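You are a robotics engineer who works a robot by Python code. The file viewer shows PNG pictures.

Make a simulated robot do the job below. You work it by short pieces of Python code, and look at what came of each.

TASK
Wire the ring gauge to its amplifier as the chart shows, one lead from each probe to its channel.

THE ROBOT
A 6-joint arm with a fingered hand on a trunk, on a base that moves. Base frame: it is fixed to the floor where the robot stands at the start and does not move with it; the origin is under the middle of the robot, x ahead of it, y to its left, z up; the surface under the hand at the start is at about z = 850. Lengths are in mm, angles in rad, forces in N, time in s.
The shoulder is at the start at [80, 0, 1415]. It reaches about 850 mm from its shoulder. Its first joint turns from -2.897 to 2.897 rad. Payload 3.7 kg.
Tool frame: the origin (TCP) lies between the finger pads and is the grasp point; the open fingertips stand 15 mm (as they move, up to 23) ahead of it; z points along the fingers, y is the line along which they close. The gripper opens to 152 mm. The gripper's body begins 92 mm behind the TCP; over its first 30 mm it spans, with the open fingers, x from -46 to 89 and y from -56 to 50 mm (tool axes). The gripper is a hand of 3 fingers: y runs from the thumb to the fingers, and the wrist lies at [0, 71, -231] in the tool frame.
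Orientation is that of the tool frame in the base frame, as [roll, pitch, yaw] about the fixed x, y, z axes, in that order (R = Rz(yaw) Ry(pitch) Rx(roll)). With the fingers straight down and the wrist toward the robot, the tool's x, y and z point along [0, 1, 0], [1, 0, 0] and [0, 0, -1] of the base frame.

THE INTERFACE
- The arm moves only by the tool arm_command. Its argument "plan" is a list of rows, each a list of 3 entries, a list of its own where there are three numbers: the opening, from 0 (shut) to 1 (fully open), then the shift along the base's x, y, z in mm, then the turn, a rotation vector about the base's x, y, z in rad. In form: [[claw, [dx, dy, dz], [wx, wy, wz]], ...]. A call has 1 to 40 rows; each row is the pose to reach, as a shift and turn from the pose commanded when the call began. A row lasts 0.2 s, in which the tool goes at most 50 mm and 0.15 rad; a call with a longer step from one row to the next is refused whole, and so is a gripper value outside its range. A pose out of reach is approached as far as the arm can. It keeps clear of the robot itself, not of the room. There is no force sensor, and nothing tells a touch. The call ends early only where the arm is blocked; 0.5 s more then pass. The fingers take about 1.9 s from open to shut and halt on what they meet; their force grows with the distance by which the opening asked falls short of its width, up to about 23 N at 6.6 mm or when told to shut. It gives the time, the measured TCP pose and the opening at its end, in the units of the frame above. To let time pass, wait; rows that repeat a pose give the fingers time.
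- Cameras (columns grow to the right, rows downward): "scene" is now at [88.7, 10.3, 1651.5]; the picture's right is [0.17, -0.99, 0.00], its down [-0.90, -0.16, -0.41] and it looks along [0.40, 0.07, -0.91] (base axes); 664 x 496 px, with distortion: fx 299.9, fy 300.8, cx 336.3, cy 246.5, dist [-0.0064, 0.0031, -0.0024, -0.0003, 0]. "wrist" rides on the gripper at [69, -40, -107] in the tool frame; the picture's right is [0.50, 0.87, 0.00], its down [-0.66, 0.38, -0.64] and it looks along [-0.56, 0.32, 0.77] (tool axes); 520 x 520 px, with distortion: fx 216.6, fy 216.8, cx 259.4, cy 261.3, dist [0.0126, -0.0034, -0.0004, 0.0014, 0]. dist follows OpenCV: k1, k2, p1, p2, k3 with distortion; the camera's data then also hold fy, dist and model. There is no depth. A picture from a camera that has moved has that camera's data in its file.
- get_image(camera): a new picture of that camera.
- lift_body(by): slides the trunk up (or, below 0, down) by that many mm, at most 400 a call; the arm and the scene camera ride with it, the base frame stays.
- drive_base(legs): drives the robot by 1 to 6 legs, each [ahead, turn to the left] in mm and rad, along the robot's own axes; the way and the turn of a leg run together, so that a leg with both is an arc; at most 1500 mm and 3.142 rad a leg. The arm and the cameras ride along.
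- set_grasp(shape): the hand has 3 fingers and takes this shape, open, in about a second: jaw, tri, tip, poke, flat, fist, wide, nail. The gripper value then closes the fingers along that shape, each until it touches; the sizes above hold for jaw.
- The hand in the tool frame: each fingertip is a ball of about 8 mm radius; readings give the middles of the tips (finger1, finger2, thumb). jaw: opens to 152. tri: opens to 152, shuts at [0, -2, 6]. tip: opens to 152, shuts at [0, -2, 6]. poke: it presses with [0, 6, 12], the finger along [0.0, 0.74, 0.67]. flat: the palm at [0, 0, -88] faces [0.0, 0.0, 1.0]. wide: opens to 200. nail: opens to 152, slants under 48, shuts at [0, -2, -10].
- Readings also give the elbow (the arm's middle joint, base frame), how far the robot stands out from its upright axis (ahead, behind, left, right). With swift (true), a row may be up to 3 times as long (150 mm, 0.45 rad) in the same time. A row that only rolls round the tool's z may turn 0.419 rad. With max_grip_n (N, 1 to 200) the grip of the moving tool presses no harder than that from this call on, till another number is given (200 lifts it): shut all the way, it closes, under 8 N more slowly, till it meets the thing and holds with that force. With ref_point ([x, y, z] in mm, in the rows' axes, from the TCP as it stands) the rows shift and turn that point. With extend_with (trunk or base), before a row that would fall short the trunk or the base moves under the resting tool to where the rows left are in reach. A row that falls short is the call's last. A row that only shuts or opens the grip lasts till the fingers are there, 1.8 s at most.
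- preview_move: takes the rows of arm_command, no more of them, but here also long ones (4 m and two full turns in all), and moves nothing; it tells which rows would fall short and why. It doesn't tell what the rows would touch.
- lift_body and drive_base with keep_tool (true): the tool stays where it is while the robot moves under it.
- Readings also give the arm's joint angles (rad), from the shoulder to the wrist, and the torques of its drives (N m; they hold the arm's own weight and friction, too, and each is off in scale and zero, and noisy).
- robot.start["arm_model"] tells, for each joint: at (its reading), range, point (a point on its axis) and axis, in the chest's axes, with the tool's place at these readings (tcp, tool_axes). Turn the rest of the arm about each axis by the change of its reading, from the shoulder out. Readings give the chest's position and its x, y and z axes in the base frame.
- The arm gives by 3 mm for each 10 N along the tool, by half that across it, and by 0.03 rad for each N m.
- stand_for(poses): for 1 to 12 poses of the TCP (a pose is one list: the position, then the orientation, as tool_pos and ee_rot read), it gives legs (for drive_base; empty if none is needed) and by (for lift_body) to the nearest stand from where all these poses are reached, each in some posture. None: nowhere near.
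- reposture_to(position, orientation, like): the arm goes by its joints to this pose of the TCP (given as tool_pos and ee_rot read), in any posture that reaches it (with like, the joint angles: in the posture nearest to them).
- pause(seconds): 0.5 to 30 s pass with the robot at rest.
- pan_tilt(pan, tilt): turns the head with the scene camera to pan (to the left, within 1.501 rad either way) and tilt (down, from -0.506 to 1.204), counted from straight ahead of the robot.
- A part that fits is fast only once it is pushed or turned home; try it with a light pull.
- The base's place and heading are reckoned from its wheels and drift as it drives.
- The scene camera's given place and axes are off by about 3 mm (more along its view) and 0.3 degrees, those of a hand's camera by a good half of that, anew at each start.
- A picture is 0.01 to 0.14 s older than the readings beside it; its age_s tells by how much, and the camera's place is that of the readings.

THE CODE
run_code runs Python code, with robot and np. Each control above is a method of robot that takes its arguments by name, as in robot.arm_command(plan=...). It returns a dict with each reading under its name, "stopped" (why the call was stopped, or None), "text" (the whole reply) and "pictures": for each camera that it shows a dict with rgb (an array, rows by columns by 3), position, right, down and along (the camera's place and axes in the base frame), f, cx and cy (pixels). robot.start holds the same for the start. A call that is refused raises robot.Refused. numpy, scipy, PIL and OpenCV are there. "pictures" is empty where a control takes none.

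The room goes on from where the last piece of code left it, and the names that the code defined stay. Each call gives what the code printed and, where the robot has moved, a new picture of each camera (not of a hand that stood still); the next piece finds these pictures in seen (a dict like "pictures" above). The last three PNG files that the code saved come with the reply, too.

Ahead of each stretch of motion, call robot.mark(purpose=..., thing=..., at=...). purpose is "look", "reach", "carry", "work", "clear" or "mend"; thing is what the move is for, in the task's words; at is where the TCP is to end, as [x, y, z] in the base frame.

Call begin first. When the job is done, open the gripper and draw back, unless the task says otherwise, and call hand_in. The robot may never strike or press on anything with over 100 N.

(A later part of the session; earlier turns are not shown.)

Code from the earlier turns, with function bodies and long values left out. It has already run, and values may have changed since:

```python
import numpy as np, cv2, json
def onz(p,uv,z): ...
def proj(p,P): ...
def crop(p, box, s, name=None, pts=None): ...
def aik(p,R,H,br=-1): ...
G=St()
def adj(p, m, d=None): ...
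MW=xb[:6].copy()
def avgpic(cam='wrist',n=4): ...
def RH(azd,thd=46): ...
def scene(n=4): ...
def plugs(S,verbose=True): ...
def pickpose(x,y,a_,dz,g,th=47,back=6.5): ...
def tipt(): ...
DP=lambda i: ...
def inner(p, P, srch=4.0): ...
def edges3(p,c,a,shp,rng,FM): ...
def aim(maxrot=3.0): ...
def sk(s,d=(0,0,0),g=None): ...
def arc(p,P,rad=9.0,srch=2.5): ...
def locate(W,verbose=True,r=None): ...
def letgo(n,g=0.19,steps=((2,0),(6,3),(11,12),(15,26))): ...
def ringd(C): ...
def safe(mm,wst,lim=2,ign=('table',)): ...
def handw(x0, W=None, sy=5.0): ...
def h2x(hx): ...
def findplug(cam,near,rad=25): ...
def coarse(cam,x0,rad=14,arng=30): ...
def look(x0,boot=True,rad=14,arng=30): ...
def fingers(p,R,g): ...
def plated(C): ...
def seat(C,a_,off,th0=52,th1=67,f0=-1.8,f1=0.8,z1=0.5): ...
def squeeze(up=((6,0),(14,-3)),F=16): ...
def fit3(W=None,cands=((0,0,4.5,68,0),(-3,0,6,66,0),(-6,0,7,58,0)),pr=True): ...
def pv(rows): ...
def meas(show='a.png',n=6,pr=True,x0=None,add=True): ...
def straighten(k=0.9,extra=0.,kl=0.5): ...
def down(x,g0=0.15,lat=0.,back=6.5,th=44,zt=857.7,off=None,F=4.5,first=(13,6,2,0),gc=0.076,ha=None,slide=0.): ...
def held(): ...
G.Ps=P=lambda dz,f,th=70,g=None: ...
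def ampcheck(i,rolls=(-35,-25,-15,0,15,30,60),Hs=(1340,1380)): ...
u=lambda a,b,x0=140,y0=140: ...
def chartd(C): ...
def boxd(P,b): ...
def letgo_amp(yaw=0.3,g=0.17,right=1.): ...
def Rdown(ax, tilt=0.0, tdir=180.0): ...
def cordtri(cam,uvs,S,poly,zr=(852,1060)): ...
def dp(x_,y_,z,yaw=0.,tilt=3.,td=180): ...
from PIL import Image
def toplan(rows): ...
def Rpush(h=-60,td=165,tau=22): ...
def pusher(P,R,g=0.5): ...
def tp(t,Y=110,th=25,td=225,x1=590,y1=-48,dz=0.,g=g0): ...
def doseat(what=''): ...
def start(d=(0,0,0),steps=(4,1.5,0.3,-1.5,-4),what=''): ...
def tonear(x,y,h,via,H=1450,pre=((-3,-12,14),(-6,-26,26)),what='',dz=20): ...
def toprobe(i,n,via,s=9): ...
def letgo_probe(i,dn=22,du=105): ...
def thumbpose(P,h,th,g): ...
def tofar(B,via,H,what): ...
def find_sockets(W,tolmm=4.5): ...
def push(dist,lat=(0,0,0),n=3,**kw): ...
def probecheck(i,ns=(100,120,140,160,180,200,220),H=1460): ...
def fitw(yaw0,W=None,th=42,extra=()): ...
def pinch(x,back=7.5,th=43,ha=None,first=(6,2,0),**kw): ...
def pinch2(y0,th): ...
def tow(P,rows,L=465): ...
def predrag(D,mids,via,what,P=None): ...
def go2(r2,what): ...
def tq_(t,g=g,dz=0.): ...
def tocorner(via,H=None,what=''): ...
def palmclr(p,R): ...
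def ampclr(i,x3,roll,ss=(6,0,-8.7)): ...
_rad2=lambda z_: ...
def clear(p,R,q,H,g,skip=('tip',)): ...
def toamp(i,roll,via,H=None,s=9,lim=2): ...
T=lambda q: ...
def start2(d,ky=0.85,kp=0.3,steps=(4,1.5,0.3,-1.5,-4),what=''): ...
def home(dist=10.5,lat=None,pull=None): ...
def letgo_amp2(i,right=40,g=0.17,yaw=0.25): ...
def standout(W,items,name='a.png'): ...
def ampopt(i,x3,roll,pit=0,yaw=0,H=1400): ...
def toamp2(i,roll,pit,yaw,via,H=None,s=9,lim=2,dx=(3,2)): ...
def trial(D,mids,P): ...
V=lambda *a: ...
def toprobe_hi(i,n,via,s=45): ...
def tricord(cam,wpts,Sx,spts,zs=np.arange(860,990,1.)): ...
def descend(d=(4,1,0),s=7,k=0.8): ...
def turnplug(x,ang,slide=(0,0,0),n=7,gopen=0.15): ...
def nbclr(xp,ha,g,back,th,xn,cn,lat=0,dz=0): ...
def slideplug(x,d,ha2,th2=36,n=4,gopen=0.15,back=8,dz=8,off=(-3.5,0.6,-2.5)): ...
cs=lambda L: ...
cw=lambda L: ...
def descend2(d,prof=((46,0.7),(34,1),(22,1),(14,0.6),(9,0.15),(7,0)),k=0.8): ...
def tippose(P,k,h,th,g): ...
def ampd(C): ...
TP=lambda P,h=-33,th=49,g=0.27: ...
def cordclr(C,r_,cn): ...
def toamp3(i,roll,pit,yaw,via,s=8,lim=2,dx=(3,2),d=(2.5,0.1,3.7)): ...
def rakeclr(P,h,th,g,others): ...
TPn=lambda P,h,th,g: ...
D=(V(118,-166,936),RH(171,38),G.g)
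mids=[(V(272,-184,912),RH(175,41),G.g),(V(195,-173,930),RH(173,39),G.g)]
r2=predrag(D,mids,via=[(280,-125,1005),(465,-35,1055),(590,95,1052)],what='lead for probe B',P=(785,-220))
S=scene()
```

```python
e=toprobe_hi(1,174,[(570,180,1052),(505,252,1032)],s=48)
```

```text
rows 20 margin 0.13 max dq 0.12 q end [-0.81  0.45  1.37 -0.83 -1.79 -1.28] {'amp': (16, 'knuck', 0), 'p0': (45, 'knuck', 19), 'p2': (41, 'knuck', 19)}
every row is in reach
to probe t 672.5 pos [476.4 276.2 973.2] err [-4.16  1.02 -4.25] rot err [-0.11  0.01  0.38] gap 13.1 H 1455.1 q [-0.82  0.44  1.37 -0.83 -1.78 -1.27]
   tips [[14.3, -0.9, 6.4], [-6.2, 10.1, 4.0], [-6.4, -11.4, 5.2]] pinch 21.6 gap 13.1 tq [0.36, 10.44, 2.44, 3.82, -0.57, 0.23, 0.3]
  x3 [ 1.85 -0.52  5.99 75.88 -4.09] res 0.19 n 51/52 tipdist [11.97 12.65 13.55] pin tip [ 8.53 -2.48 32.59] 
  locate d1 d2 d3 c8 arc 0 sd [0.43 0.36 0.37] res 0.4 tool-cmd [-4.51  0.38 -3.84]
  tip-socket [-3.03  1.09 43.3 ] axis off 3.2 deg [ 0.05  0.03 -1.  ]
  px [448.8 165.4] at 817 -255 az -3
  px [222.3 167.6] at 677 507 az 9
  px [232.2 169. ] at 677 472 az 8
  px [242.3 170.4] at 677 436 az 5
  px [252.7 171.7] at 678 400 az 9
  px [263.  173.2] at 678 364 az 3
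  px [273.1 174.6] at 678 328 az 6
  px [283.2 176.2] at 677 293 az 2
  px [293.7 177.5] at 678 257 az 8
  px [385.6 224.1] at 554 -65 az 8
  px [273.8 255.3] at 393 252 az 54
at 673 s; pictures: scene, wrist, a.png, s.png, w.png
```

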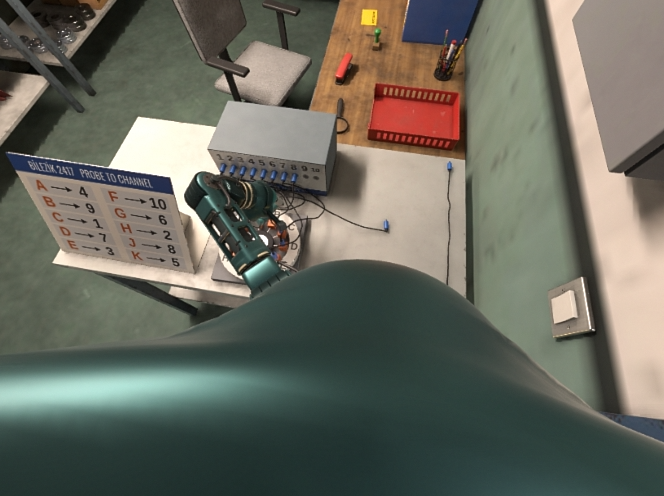

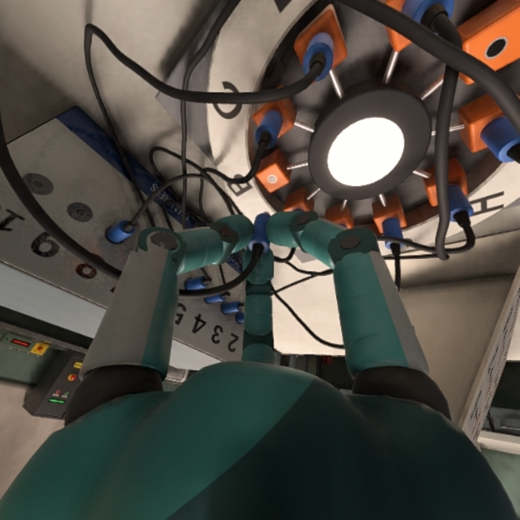

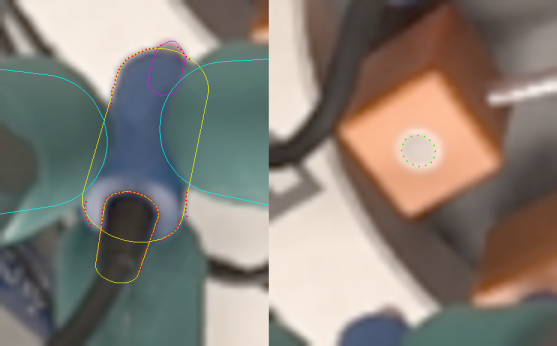

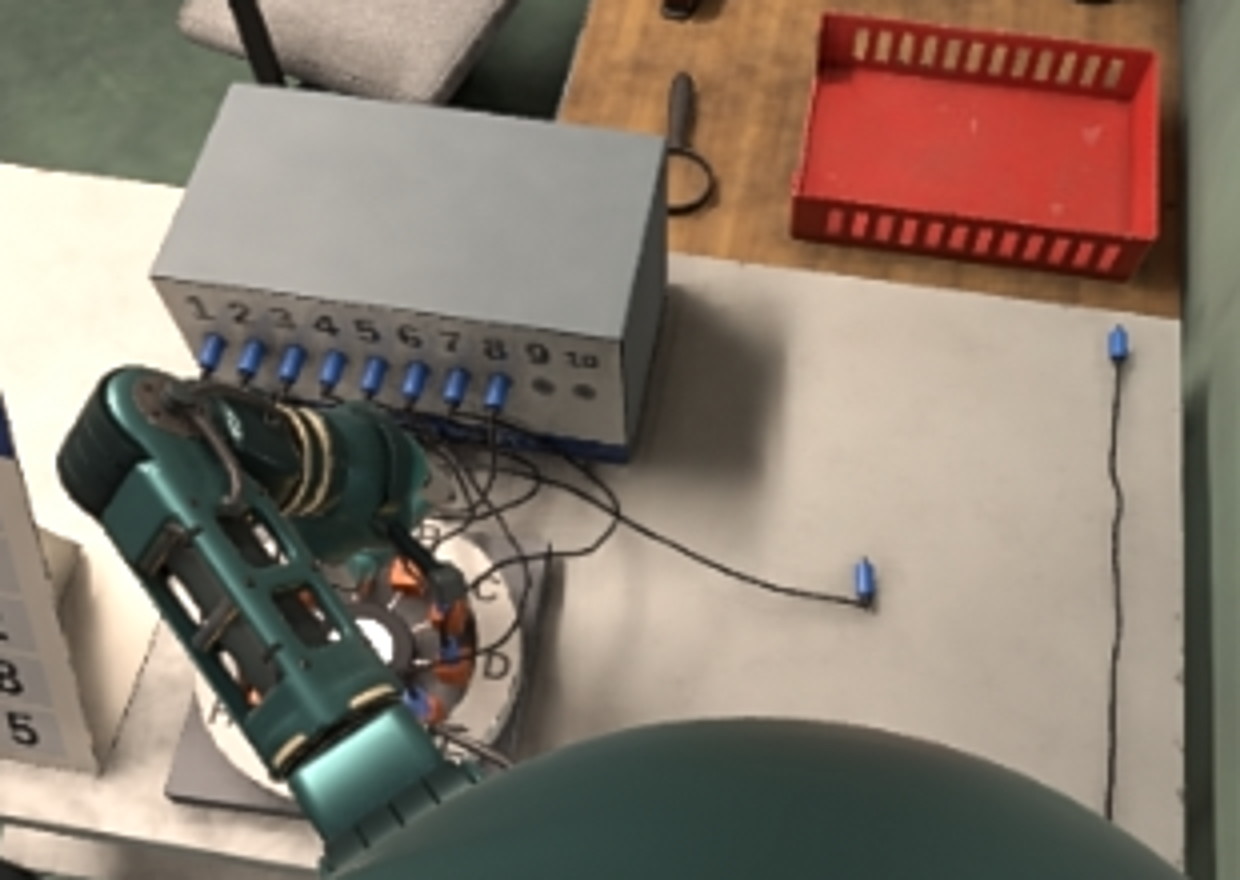

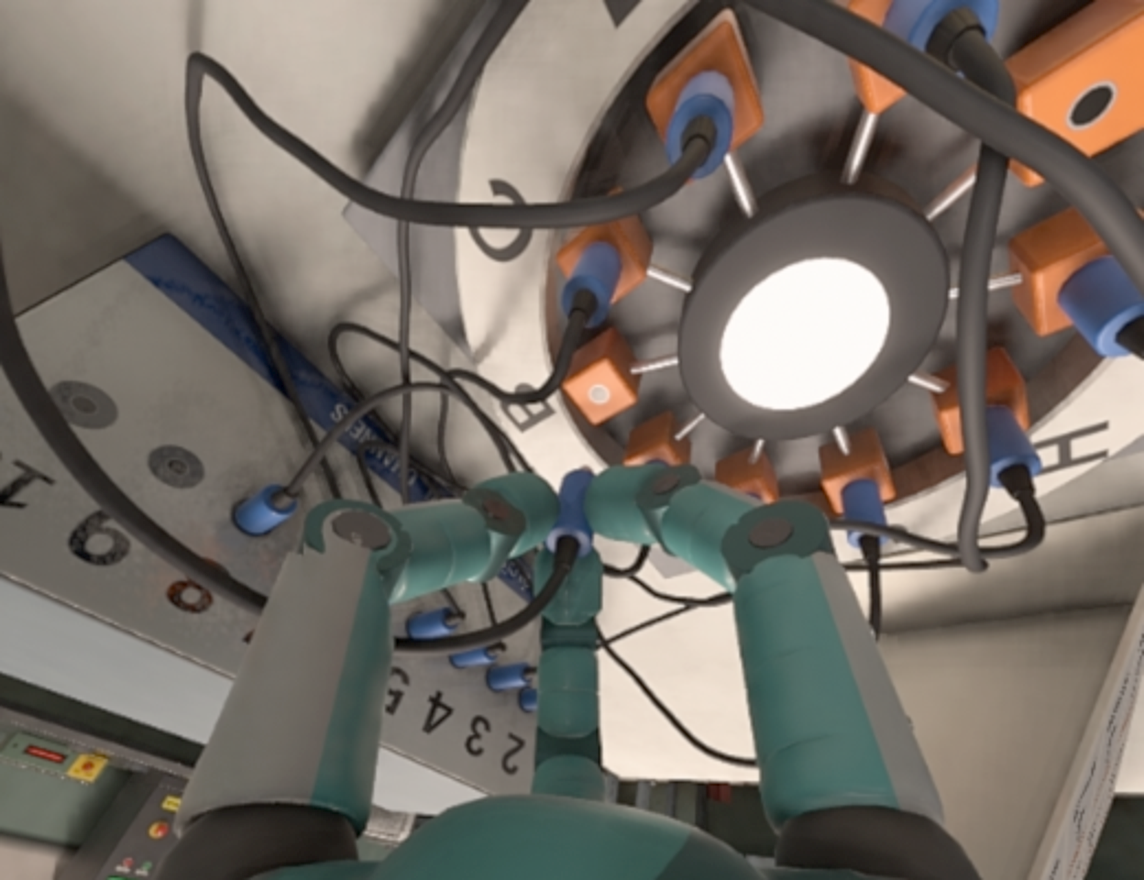

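```python
e=descend2((-1,4,0),prof=((37,0.7),(27,1),(17,0.8),(10,0.25),(6.5,0)))
```

```text
rows 5 margin 0.23 max dq 0.04 q end [-0.8   0.49  1.17 -0.8  -1.7  -1.2 ] {'plate': (54, 'knuck', 4), 'ring': (34, 'knuck', 4), 'p0': (20, 'knuck', 4), 'p3': (48, 'fing', 4), 'p2': (24, 'knuck', 4)}
down t 674.1 pos [481.3 276.5 936.7] err [-3.6   1.65 -3.31] rot err [0.03 0.15 0.26] gap 13.1 H 1455.1 q [-0.81  0.48  1.17 -0.8  -1.7  -1.2 ]
   tips [[13.9, -0.5, 6.2], [-6.2, 10.1, 4.0], [-6.4, -11.4, 5.2]] pinch 21.6 gap 13.1 tq [1.58, 11.6, 2.14, 3.44, -0.59, 0.37, 0.2]
  x3 [ 1.78 -0.57  5.89 76.49 -4.  ] res 0.24 n 53/51 tipdist [11.95 12.7  13.48] pin tip [ 8.17 -2.48 32.56] 
  locate  arc 0 sd [0.85 0.85 0.85] res 0.0 tool-cmd [-3.26  1.8  -3.18]
  tip-socket [1.55 1.44 6.58] axis off 1.2 deg [ 0.02  0.01 -1.  ]
at 674 s; pictures: scene, wrist, a.png, w.png
```

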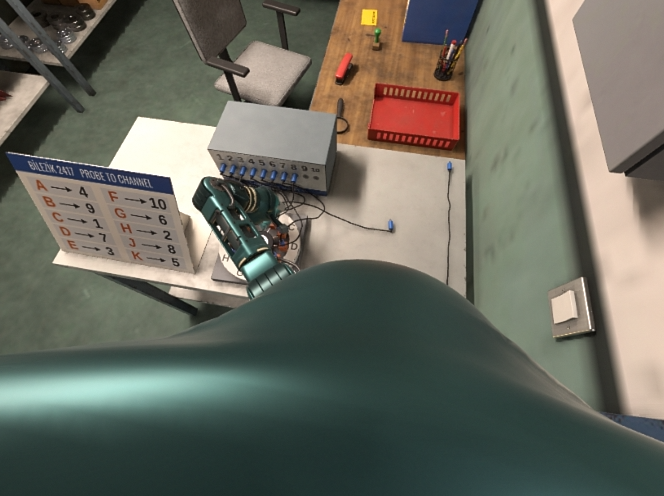

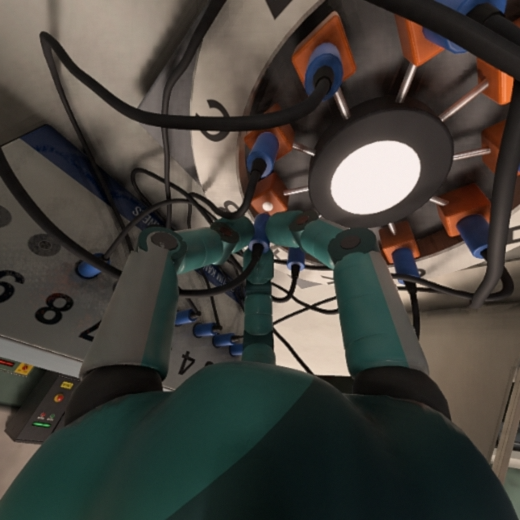

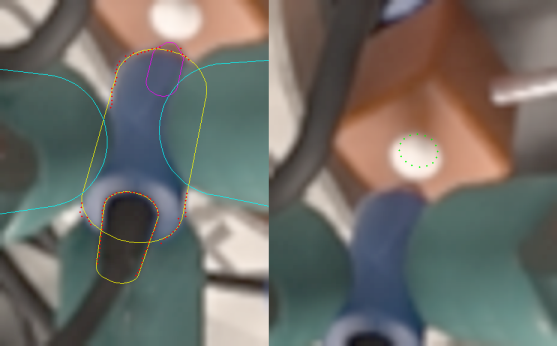

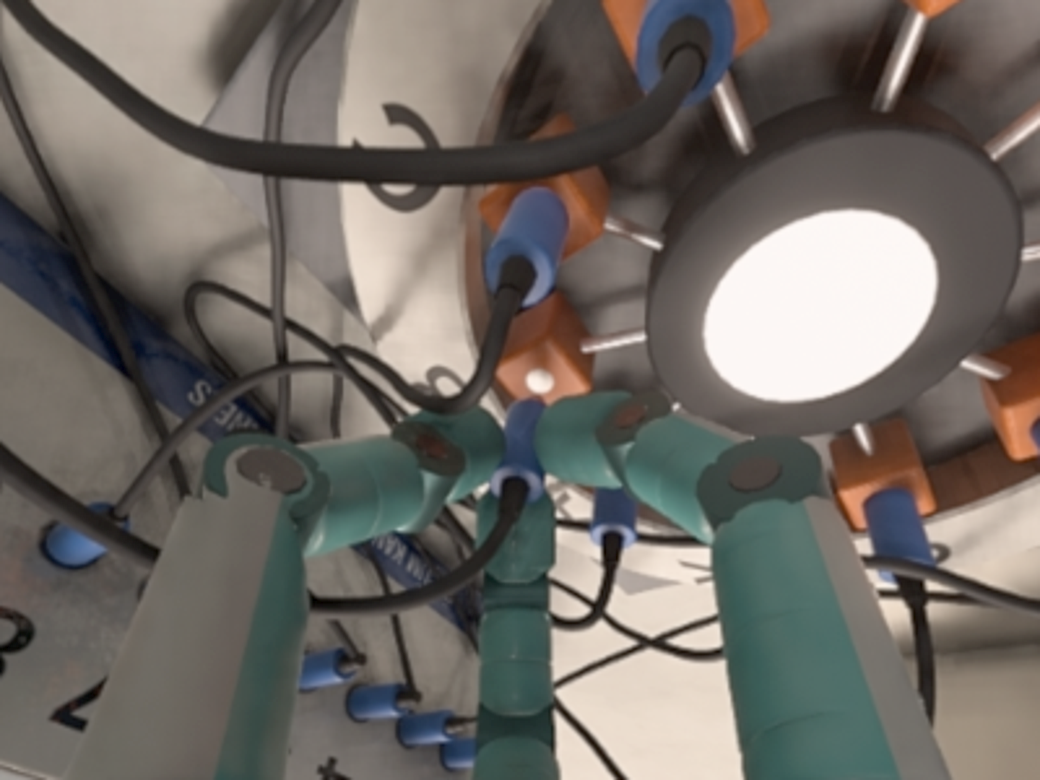

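```python
def fixdisc(thr=0.6):
    cam=G.cam; uv=np.array(proj(cam,G.S)).ravel(); a=cam['rgb'].astype(float); u0,v0=int(round(uv[0])),int(round(uv[1])); b=a[v0-7:v0+8,u0-7:u0+8,2]
    lo=np.median(b); w=np.clip((b-lo)/(b.max()-lo),0,1); w=np.clip((w-0.25)/0.5,0,1); vv,uu=np.mgrid[v0-7:v0+8,u0-7:u0+8]; w*=np.hypot(uu-uv[0],vv-uv[1])<5.5
    c=np.array([(w*uu).sum(),(w*vv).sum()])/w.sum(); P=onz(cam,c,G.S[2]); ray=P-cam['position']; ray/=np.linalg.norm(ray); d=P-G.S; dp=d-ray*(d@ray)
    print('pred',uv,'seen',c,'flat shift',d,'perp shift',dp); return d,dp
d,dp=fixdisc()
```

```text
pred [267.69 204.93] seen [267.  206.7] flat shift [1.34 1.07 0.  ] perp shift [0.88 0.62 0.83]
at 674 s; pictures: none, as the robot has not moved
```

```python
G.pt=G.pt-(d+dp)/2
e=start(what='plug into probe B',steps=(3.5,1.4,0.2,-2,-4.5))
```

```text
rows 6 margin 0.31 max dq 0.02 q end [-0.8   0.5   1.1  -0.79 -1.66 -1.17] {'plate': (39, 'knuck', 5), 'ring': (19, 'knuck', 5), 'p4': (56, 'fing', 5), 'p0': (15, 'knuck', 5), 'p3': (41, 'fing', 5), 'p2': (20, 'knuck', 5), 'p9': (57, 'fing', 5)}
in t 675.9 pos [481.2 275.1 928.5] err [-3.7   0.66 -0.85] rot err [-0.11  0.06  0.35] gap 13.1 H 1455.1 q [-0.81  0.49  1.12 -0.79 -1.68 -1.18]
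   tips [[13.9, -0.5, 6.2], [-6.2, 10.1, 4.0], [-6.4, -11.4, 5.2]] pinch 21.6 gap 13.1 tq [0.83, 10.66, 1.72, 3.78, -0.4, 0.21, 0.19]
  x3 [ 1.79 -0.65  5.42 77.6  -3.1 ] res 0.22 n 56/52 tipdist [11.96 12.87 13.41] pin tip [ 7.56 -2.11 32.25] 
  locate  arc 0 sd [0.85 0.85 0.85] res 0.0 tool-cmd [-3.36  1.14 -1.01]
  tip-socket [ 1.55  0.46 -1.45] axis off 1.8 deg [ 0.03  0.02 -1.  ]
at 676 s; pictures: scene, wrist, a.png
```

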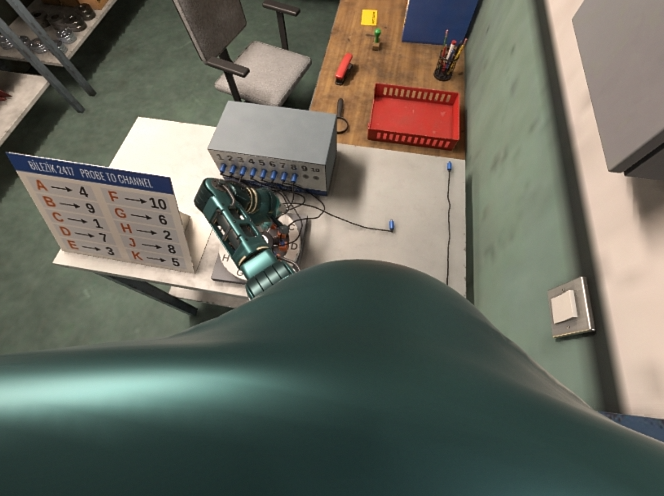

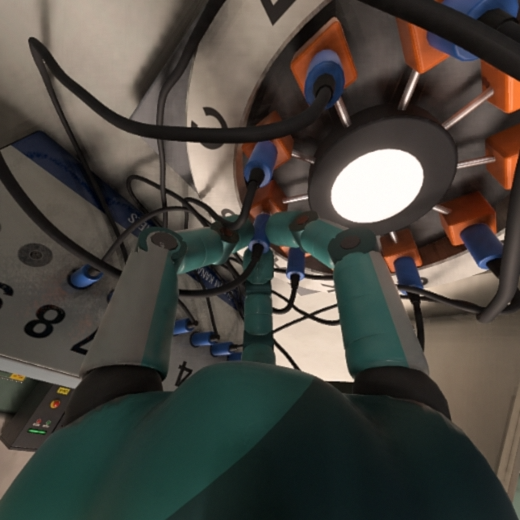

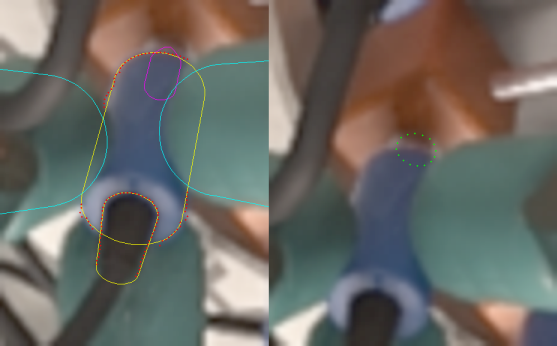

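```python
G.off=G.off+np.array([0,0,0.8])
print(home(10.3,lat=(-0.2,0.1,0)))
```

```text
push t 677.1 pos [481.4 275.5 919.5] err [-3.3   0.96  0.45] rot err [-0.01 -0.02  0.25] gap 13.2 H 1454.0 q [-0.81  0.5   1.08 -0.79 -1.65 -1.15]
   tips [[13.9, -0.5, 6.2], [-5.0, 8.8, 3.7], [-6.4, -11.4, 5.2]] pinch 20.3 gap 13.2 tq [0.34, 9.16, 2.2, 2.07, 0.26, 0.44, 0.14]
  x3 [ 1.83 -0.49  5.37 76.41 -4.16] res 0.25 n 54/52 tipdist [11.85 12.63 13.58] pin tip [ 8.12 -2.43 32.05] 
  locate  arc 0 sd [0.85 0.85 0.85] res 0.0 tool-cmd [-3.33  1.32  0.79]
  tip-socket [ 0.85  0.42 -9.91] axis off 0.4 deg [ 0.01 -0.   -1.  ]
  depth 9.9, give 3.6
push t 678.1 pos [480.3 276.8 922.2] err [-4.4   2.26 -2.73] rot err [-0.19  0.34  0.3 ] gap 12.7 H 1454.9 q [-0.81  0.49  1.1  -0.79 -1.66 -1.17]
   tips [[13.9, -0.5, 6.2], [-5.3, 10.7, 3.9], [-6.4, -11.4, 5.2]] pinch 22.2 gap 12.7 tq [0.85, 11.72, 1.95, 4.53, -0.94, 0.18, 0.29]
  x3 [ 1.62 -0.5   6.39 77.77 -3.05] res 0.20 n 53/49 tipdist [12.13 12.66 13.44] pin tip [ 7.52 -1.99 33.22] 
  locate d6 arc 0 sd [0.83 0.42 0.38] res 0.3 tool-cmd [-4.3   1.46 -3.84]
  tip-socket [ 0.57  0.97 -9.62] axis off 1.7 deg [ 0.03  0.01 -1.  ]
  pulled: depth 9.6, give -1.0
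True
at 678 s; pictures: scene, wrist, a.png
```

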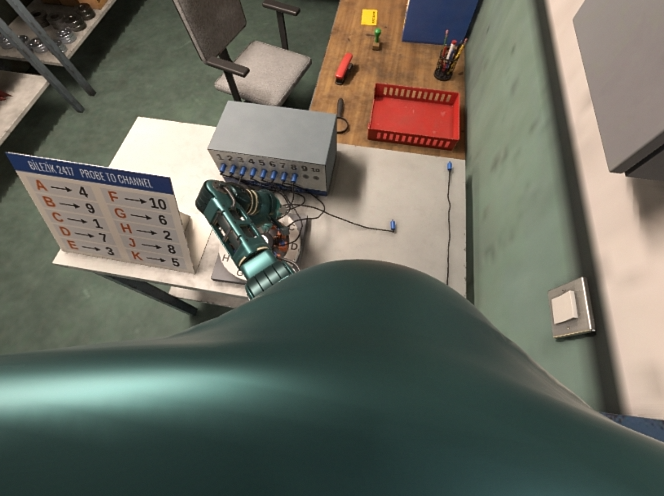

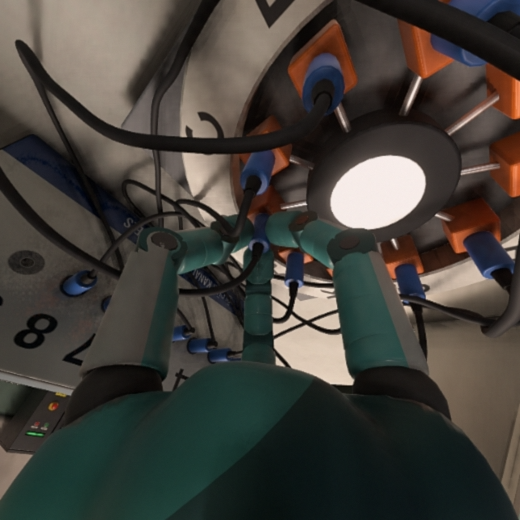

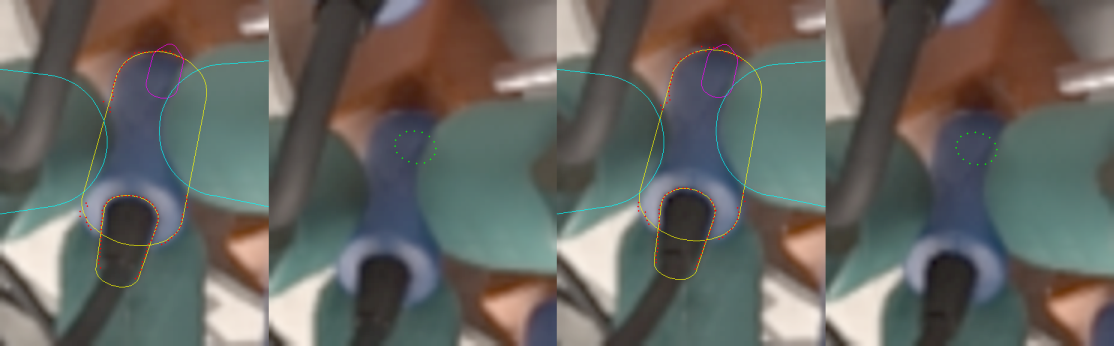

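```python
pl=letgo_probe(1,dn=18,du=100)
W=avgpic(); G.W=W; standout(W,[('p',2),('p',1),('p',3)])
```

```text
rows 6 margin 0.06 max dq 0.14 q end [-0.83  0.49  1.49 -0.86 -1.95 -1.44] {'table': (59, 'knuck', 1), 'plate': (37, 'knuck', 1), 'ring': (17, 'knuck', 1), 'p1': (4, 'knuck', 0), 'p4': (52, 'fing', 1), 'p0': (14, 'knuck', 0), 'p3': (40, 'fing', 1), 'p2': (20, 'knuck', 0), 'p9': (56, 'fing', 0)}
every row is in reach
let go t 680.8 pos [ 462.7  278.3 1022.9] err [-4.1   1.88 -2.03] rot err [-0.09  0.14  0.36] gap 24.0 H 1455.0 q [-0.84  0.48  1.5  -0.86 -1.95 -1.44]
  px [448.9 165.4] at 817 -256 az -5
  px [263.4 172.4] at 681 363 az 14
  px [273.  174.9] at 677 329 az 0
  px [283.3 176.4] at 677 293 az 2
  px [293.7 177.5] at 678 257 az 8
  px [397.4 224.5] at 559 -102 az 8
at 681 s; pictures: scene, wrist, s.png, a.png
```

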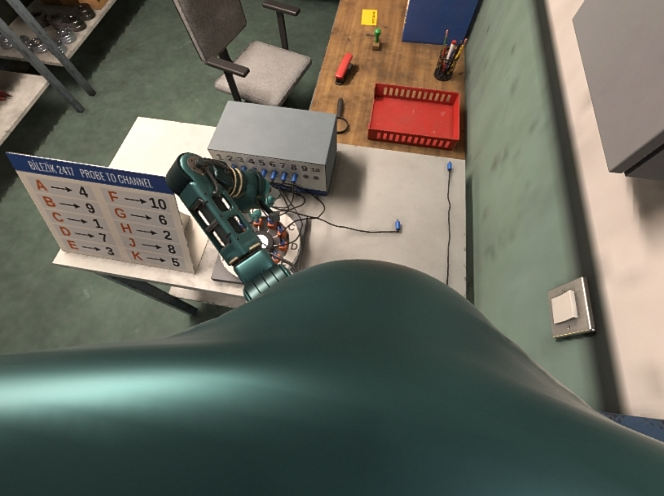

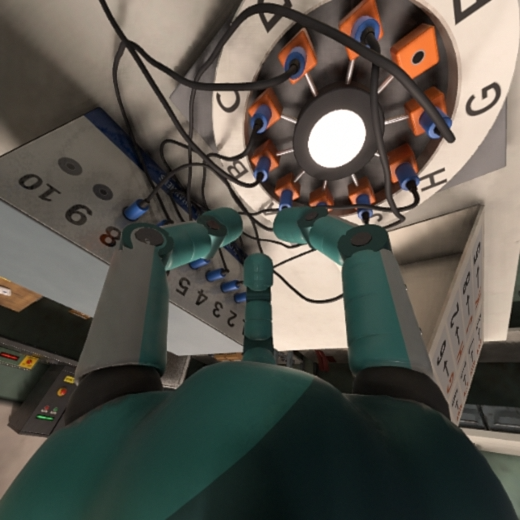

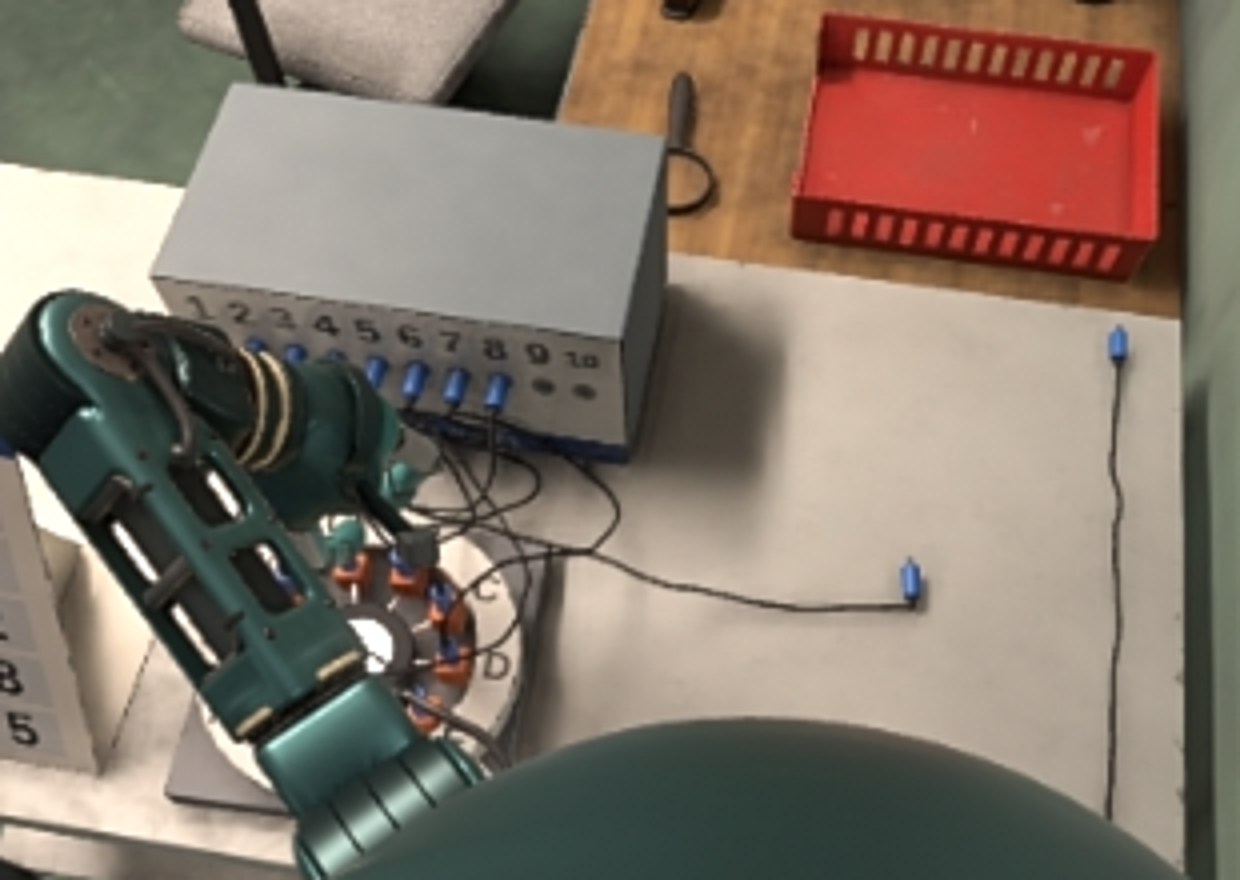

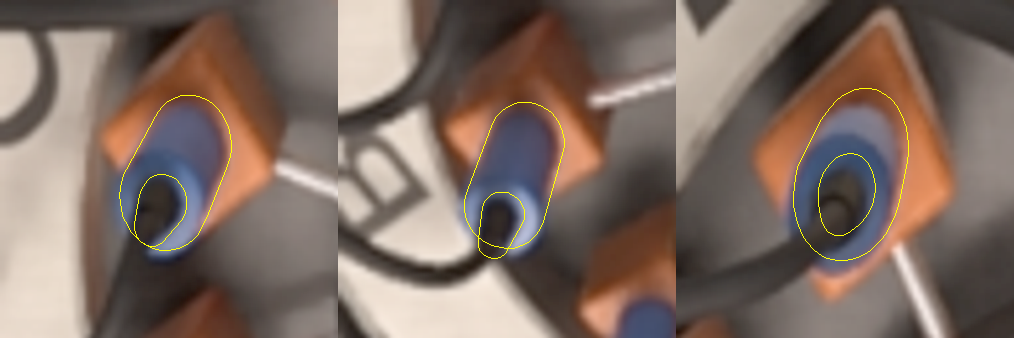

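```python
for h in (-6,-50):
    B=pickpose(557,-103,h,0,0.16,th=40,back=-4); print(aik(B[0],B[1],G.H))
B=pickpose(557,-103,-6,17,0.16,th=40,back=-4)
tofar(B,[(480,150,1035),(535,-50,965)],G.H,'second plug of the lead from probe B')
x,im=look([557,-103,8]); Image.fromarray(im).save('a.png')
```

```text
(array([ 0.4 ,  0.3 ,  1.13,  0.66, -1.39,  0.42]), np.float64(0.6214573640969632))
(array([ 0.15,  0.2 ,  1.27,  0.33, -0.89,  1.42]), np.float64(0.8252349844669187))
rows 24 margin 0.07 max dq 0.18 q end [ 0.4   0.28  1.22  0.66 -1.44  0.47] {'table': (17, 'knuck', 23)}
rows 1 margin 0.56 max dq 0.00 q end [ 0.4   0.28  1.22  0.66 -1.44  0.47] {'table': (17, 'knuck', 0)}
every row is in reach
over t 686.2 pos [ 560.8 -103.1  880.5] err [-2.63  0.58 -4.29] rot err [-0.05  0.06  0.27] gap 24.2 H 1455.3 q [ 0.41  0.28  1.22  0.65 -1.44  0.46]
   tips [[19.1, 0.2, 6.5], [-9.3, 17.6, 5.3], [-10.4, -18.0, 6.1]] pinch 35.7 gap 24.2 tq [1.13, 8.74, 1.99, 3.81, 0.86, 0.32, 0.05]
  coarse [ 555.88 -103.15    8.59] lying [ 555.95 -103.51    8.57] res 0.21 n 94 implied-cmd [-5.27 -0.56 -3.  ]
at 686 s; pictures: scene, wrist, a.png
```

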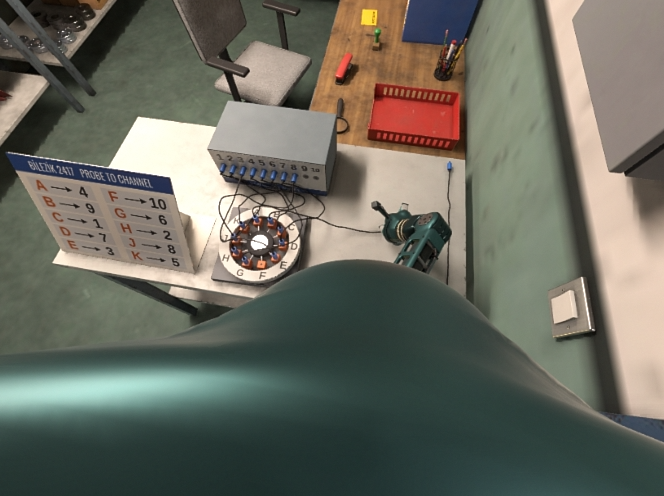

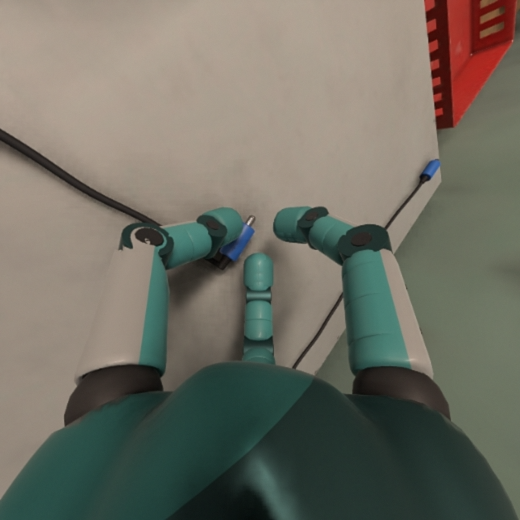

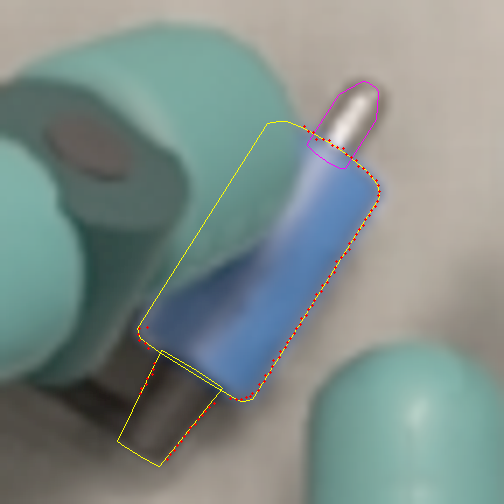

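```python
cam=adj(G.W,MW); cp=np.array([onz(cam,uv,854.5) for uv in [(218,264),(155,223),(100,196)]]); print(cp.round())
B=pickpose(x[0],x[1],-6,1,0.16,th=40,back=-3); C,r_=fingers(B[0],B[1],0.16); cl=cordclr(C,r_,cp); print(cl); assert cl>1.5
off_=G.pt-G.p; robot.mark(purpose='reach',thing='second plug of the lead from probe B',at=[float(v) for v in B[0]])
down(x,g0=0.16,back=-3,th=40,zt=858.7,ha=-6,first=(10,4,0),gc=0.06,F=3.5)
t=np.array(G.r['fingertips']); gap=np.linalg.norm(t[1]-t[2]); assert 23.5<gap<29,gap
G.p0=G.p.copy(); G.pt=G.p0+off_
xn=turnplug(x,-42,slide=(-2,3,0),n=6); print(xn)
avgpic(n=2); x,im=look(xn); Image.fromarray(im).save('a.png')
```

```text
[[ 535. -106.  854.]
 [ 529.  -57.  854.]
 [ 523.  -30.  854.]]
3.8
pinch t 688.4 pos [ 562.8 -103.2  870. ] err [-3.46 -0.48 -2.31] rot err [-0.17  0.06  0.49] gap 13.7 H 1455.3 q [ 0.4   0.29  1.15  0.66 -1.4   0.43]
   tips [[10.2, 0.5, 3.8], [-8.5, 14.4, 7.1], [-7.1, -12.1, 5.9]] pinch 26.5 gap 13.7 tq [0.55, 9.22, 2.11, 3.66, 0.8, 0.41, 0.04]
rows 6 margin 0.67 max dq 0.20 q end [ 0.19  0.2   1.29  0.38 -0.94  1.34] {'table': (7, 'knuck', 0), 'p8': (20, 'palm', 2), 'p1': (20, 'palm', 3), 'p7': (20, 'palm', 2), 'p4': (20, 'palm', 1), 'p0': (20, 'palm', 3), 'p3': (20, 'palm', 1), 'p2': (20, 'palm', 2), 'p9': (20, 'palm', 3)}
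every row is in reach
turn t 691.1 pos [ 556.  -116.7  874.6] err [-3.72  1.85 -2.51] rot err [-0.18  0.17  0.26] gap 24.0 H 1455.3 q [ 0.19  0.18  1.32  0.38 -0.95  1.34]
   tips [[15.3, -0.1, 5.1], [-9.7, 16.9, 5.9], [-9.4, -17.0, 5.9]] pinch 33.9 gap 24.0 tq [-0.04, 8.25, 2.32, 4.6, 0.29, 0.76, 0.16]
[np.float64(550.5563297992276), np.float64(-115.90909019570495), np.float64(-33.43225198205806)]
  coarse [ 551.25 -115.15  -39.07] lying [ 551.26 -115.05  -40.59] res 0.27 n 118 implied-cmd [-5.61  0.76 -3.37]
at 691 s; pictures: scene, wrist, a.png
```

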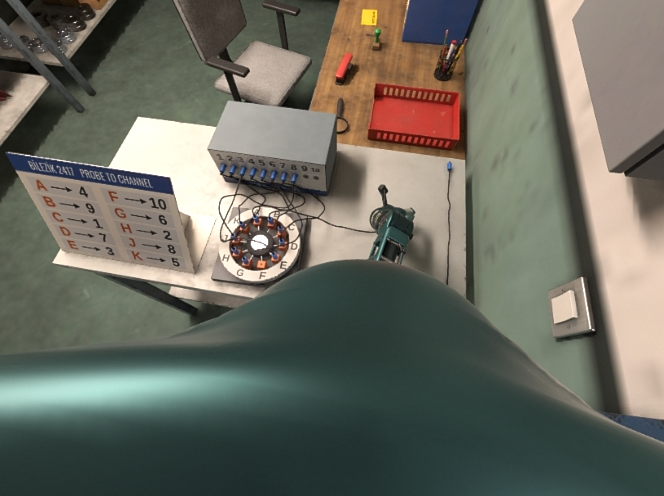

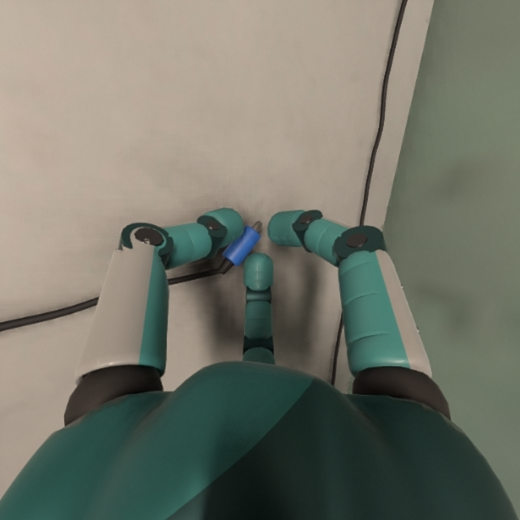

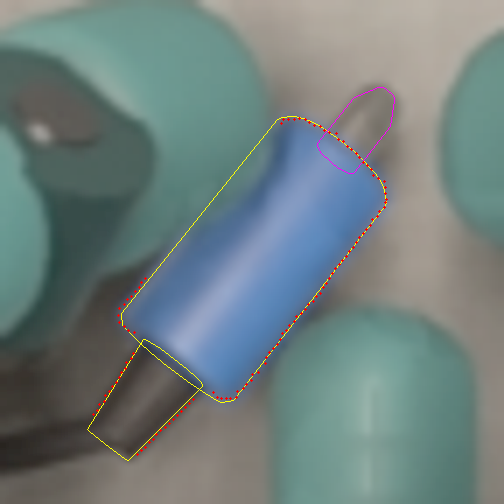

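```python
robot.mark(purpose='reach',thing='second plug of the lead from probe B',at=[546.,-110.,868.])
pinch(x,back=8.3,th=43,ha=-42,first=(5,2,0))
```

```text
pinch t 692.7 pos [ 548.1 -111.   869.3] err [-3.62  0.45 -1.4 ] rot err [-0.19  0.12 -0.04] gap 17.6 H 1455.3 q [ 0.2   0.13  1.34  0.43 -0.93  1.18]
   tips [[10.9, -1.1, 3.2], [-6.8, 12.8, 4.6], [-8.1, -12.6, 5.3]] pinch 25.4 gap 17.6 tq [1.24, 7.44, 2.06, 3.16, 0.18, 0.34, 0.39]
  x3 [-11.43   0.59  11.41  38.8   -4.32] res 0.21 n 52/40 tipdist [16.19 13.03 13.21] delta -3.3 back 8.9 pin [14.15 -1.89 26.57]
lift t 693.7 pos [ 545.8 -111.   885.1] err [-5.92  0.45 -2.6 ] rot err [-0.28  0.18 -0.05] gap 16.9 H 1455.3 q [ 0.2   0.12  1.42  0.41 -0.99  1.22]
   tips [[11.4, -0.6, 3.9], [-7.3, 13.0, 6.1], [-8.1, -12.6, 5.3]] pinch 25.6 gap 16.9 tq [0.2, 7.85, 1.85, 4.39, 0.35, 0.9, 0.19]
  x3 [-11.61   0.34  11.35  39.4   -4.18] res 0.17 n 54/39 tipdist [16.25 13.13 13.  ] delta -2.7 back 8.5 pin [13.7  -2.05 26.79]
at 694 s; pictures: scene, wrist, a.png
```

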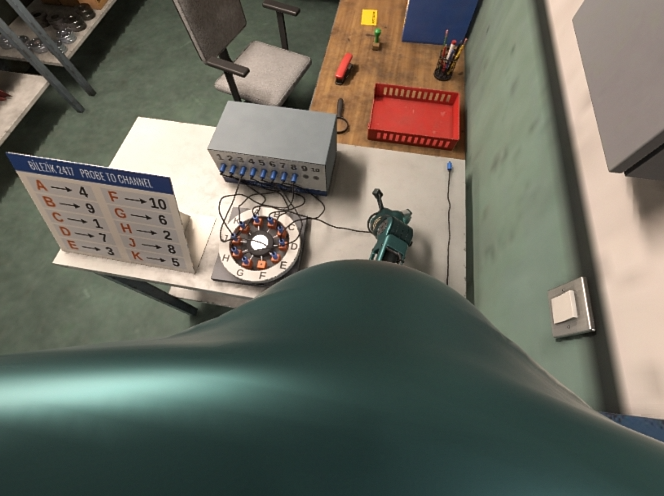

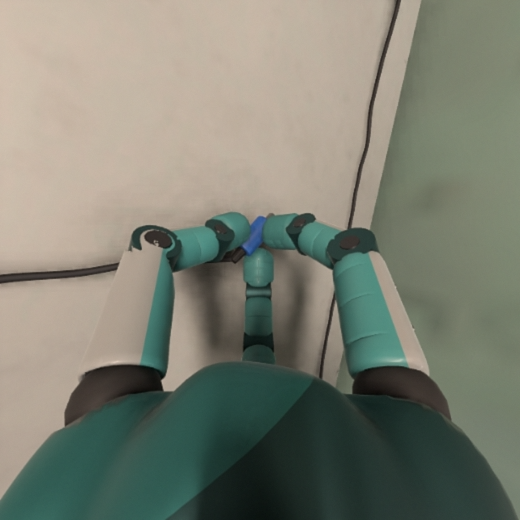

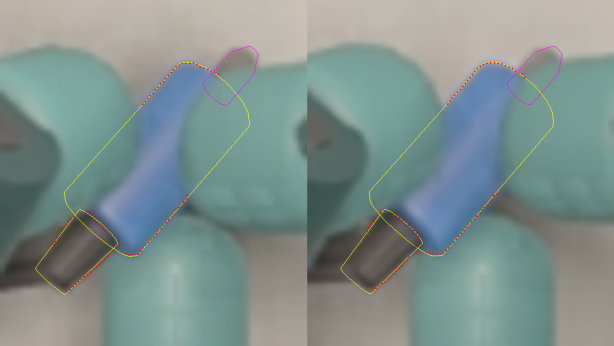

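```python
try: tocorner(via=[(558,-45,975),(592,75,1042)],what='second plug of the lead from probe B')
except RuntimeError as ex: print(ex)
S=scene(); crop(S,(170,80,480,300),4,'s.png')
```

```text
rows 12 margin 0.17 max dq 0.17 q end [ 0.03  0.53  1.29  0.79 -1.82  0.24] {'amp': (18, 'knuck', 11), 'table': (37, 'knuck', 0), 'p8': (20, 'palm', 0), 'p1': (20, 'palm', 0), 'p7': (20, 'palm', 0), 'p4': (20, 'palm', 0), 'p0': (20, 'palm', 0), 'p6': (20, 'palm', 1), 'p3': (20, 'palm', 0), 'p2': (20, 'palm', 0), 'p9': (20, 'palm', 0)}
every row is in reach
to corner t 696.6 pos [ 622.7  135.4 1036.8] err [-4.52  1.31 -2.39] rot err [ 0.1  -0.06  0.16] gap 13.8 H 1455.3 q [ 0.03  0.51  1.31  0.79 -1.82  0.24]
   tips [[10.1, 0.5, 3.3], [-7.9, 13.8, 6.0], [-7.2, -13.2, 5.7]] pinch 27.0 gap 13.8 tq [0.95, 10.84, 1.76, 4.24, 1.02, 0.47, 0.07]
  x3 [-12.31   0.36  12.42  42.91  -3.3 ] res 0.21 n 49/50 tipdist [17.27 13.92 13.84] delta -3.4 back 9.0 pin [12.49 -1.59 29.06]
[-4.07  1.24 -2.1 ]
at 697 s; pictures: scene, wrist, b.png, s.png
```

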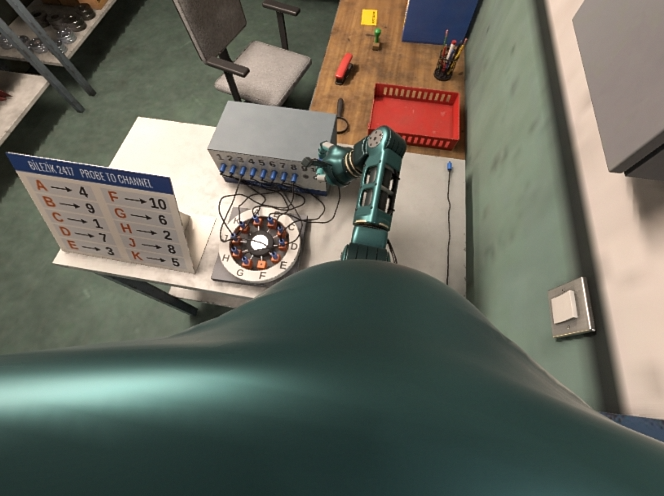

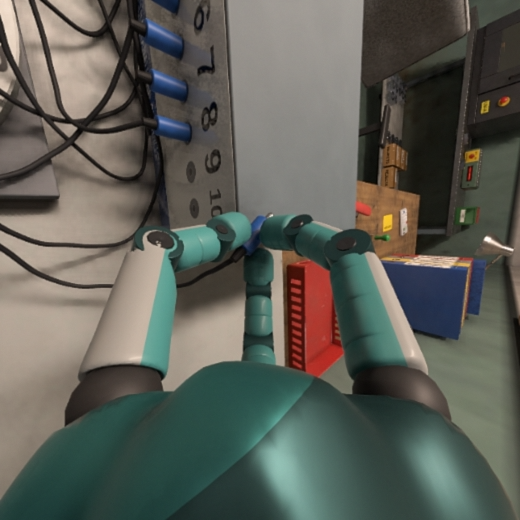

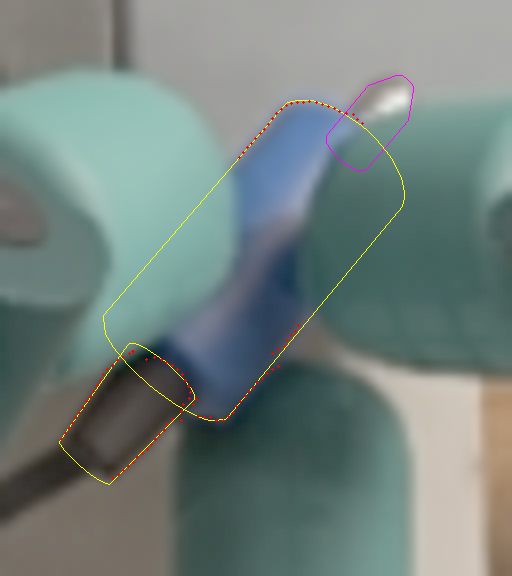

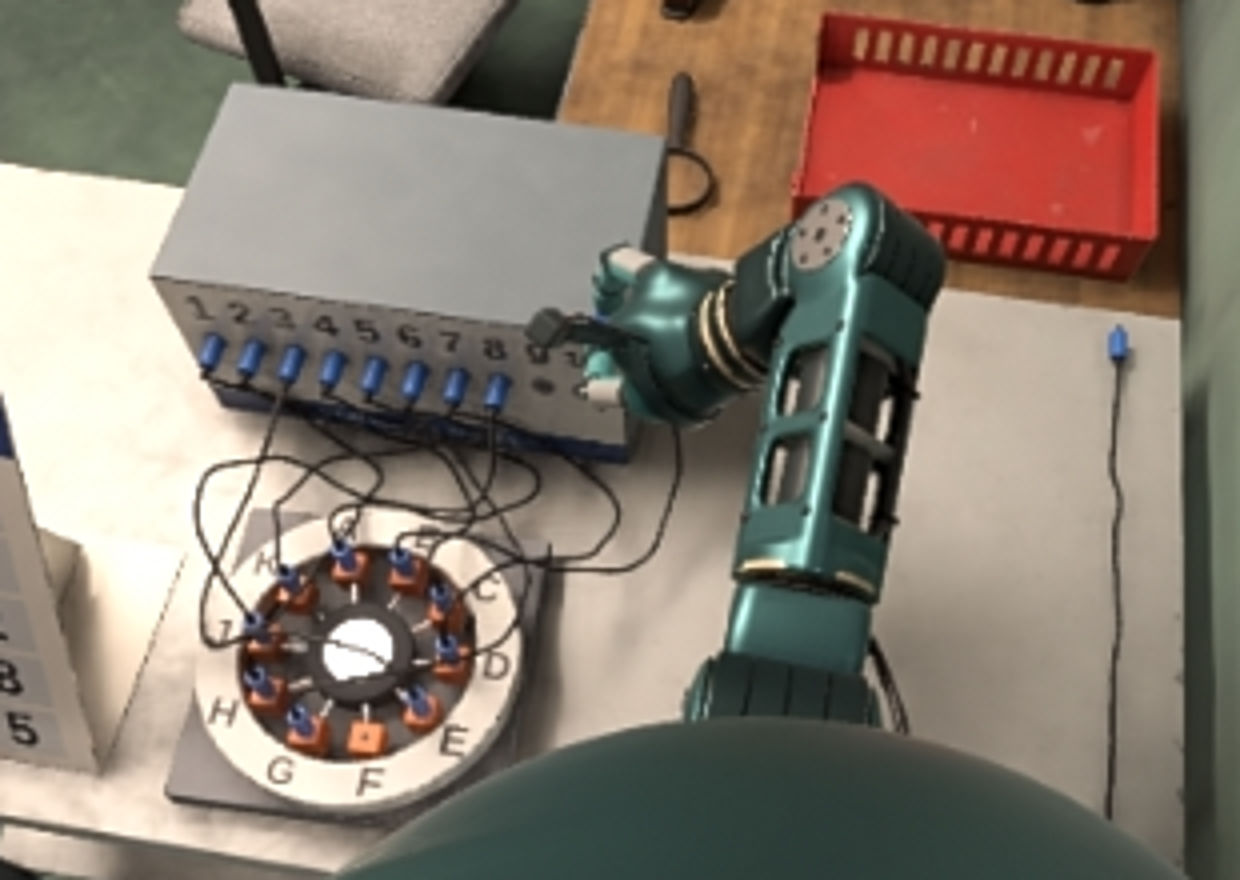

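```python
OFFS=np.array([-3.3,0.5,-0.9]); doseat('second plug of the lead from probe B')
x3=G.x3.copy(); x3[3]+=3; x3[4]+=2
for roll in (-30,-22,-15):
    for pit,yaw in ((0,0),(2,0),(4,0),(2,2),(2,4)):
        print(roll,pit,yaw,ampopt(8,x3,roll,pit,yaw,H=G.H))
```

```text
touch t 697.8 pos [ 622.3  133.5 1027.6] err [-4.34 -0.11 -2.28] rot err [ 0.26 -0.43 -0.03] gap 13.8 H 1455.1 q [ 0.04  0.5   1.29  0.79 -1.78  0.2 ]
press t 699.1 pos [ 622.5  131.9 1017.8] err [-4.03 -1.62 -2.09] rot err [ 0.03 -0.46  0.21] gap 15.4 H 1455.0 q [ 0.1   0.4   1.22  0.96 -1.58 -0.11]
   tips [[15.5, 0.3, 5.9], [-8.3, 12.6, 6.0], [-7.4, -13.0, 5.4]] pinch 25.6 gap 15.4 tq [0.57, 9.8, 2.39, 3.08, 0.61, 0.11, 0.2]
  x3 [ 0.98  0.4   6.15 67.84 -6.27] res 0.29 n 68/53 tipdist [13.51 14.54 15.7 ] pin tip [11.34 -2.62 31.45] 
squeeze t 700.6 pos [ 619.8  132.1 1033.3] err [-4.44  0.51 -1.29] rot err [-0.16 -0.32  0.21] gap 14.2 H 1455.7 q [ 0.1   0.39  1.29  0.96 -1.62 -0.06]
   tips [[13.8, -0.0, 6.3], [-5.3, 9.8, 4.1], [-6.4, -11.0, 5.2]] pinch 20.8 gap 14.2 tq [0.19, 11.09, 1.84, 3.95, 1.44, 0.51, 0.03]
  x3 [ 1.9  -0.87  3.64 72.76 -3.38] res 0.27 n 51/53 tipdist [11.36 12.17 12.83] pin tip [ 9.34 -2.35 29.97] 
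-30 0 0 ({'C': 1.9}, np.float64(11.5), np.float64(4.9), np.float64(0.68), {})
-30 2 0 ({'C': 4.5}, np.float64(10.7), np.float64(4.5), np.float64(0.72), {})
-30 4 0 ({'C': 7.9}, np.float64(9.9), np.float64(4.2), np.float64(0.76), {})
-30 2 2 ({'C': 6.7}, np.float64(11.7), np.float64(4.7), np.float64(0.75), {})
-30 2 4 ({'C': 8.7}, np.float64(12.8), np.float64(4.8), np.float64(0.78), {})
-22 0 0 ({'C': 3.7}, np.float64(8.3), np.float64(4.9), np.float64(0.72), {})
-22 2 0 ({'C': 7.3}, np.float64(7.5), np.float64(4.5), np.float64(0.76), {})
-22 4 0 ({'C': 11.0}, np.float64(6.7), np.float64(4.1), np.float64(0.8), {})
-22 2 2 ({'C': 9.0}, np.float64(8.5), np.float64(4.6), np.float64(0.79), {})
-22 2 4 ({'C': 11.4}, np.float64(9.6), np.float64(4.7), np.float64(0.81), {})
-15 0 0 ({'C': 6.4}, np.float64(5.6), np.float64(4.9), np.float64(0.74), {})
-15 2 0 ({'C': 9.9}, np.float64(4.7), np.float64(4.5), np.float64(0.78), {})
-15 4 0 ({'C': 13.1}, np.float64(4.0), np.float64(4.1), np.float64(0.82), {})
-15 2 2 ({'C': 11.7}, np.float64(5.8), np.float64(4.5), np.float64(0.8), {})
-15 2 4 ({'C': 13.4}, np.float64(6.9), np.float64(4.6), np.float64(0.82), {})
at 701 s; pictures: scene, wrist, a.png
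```

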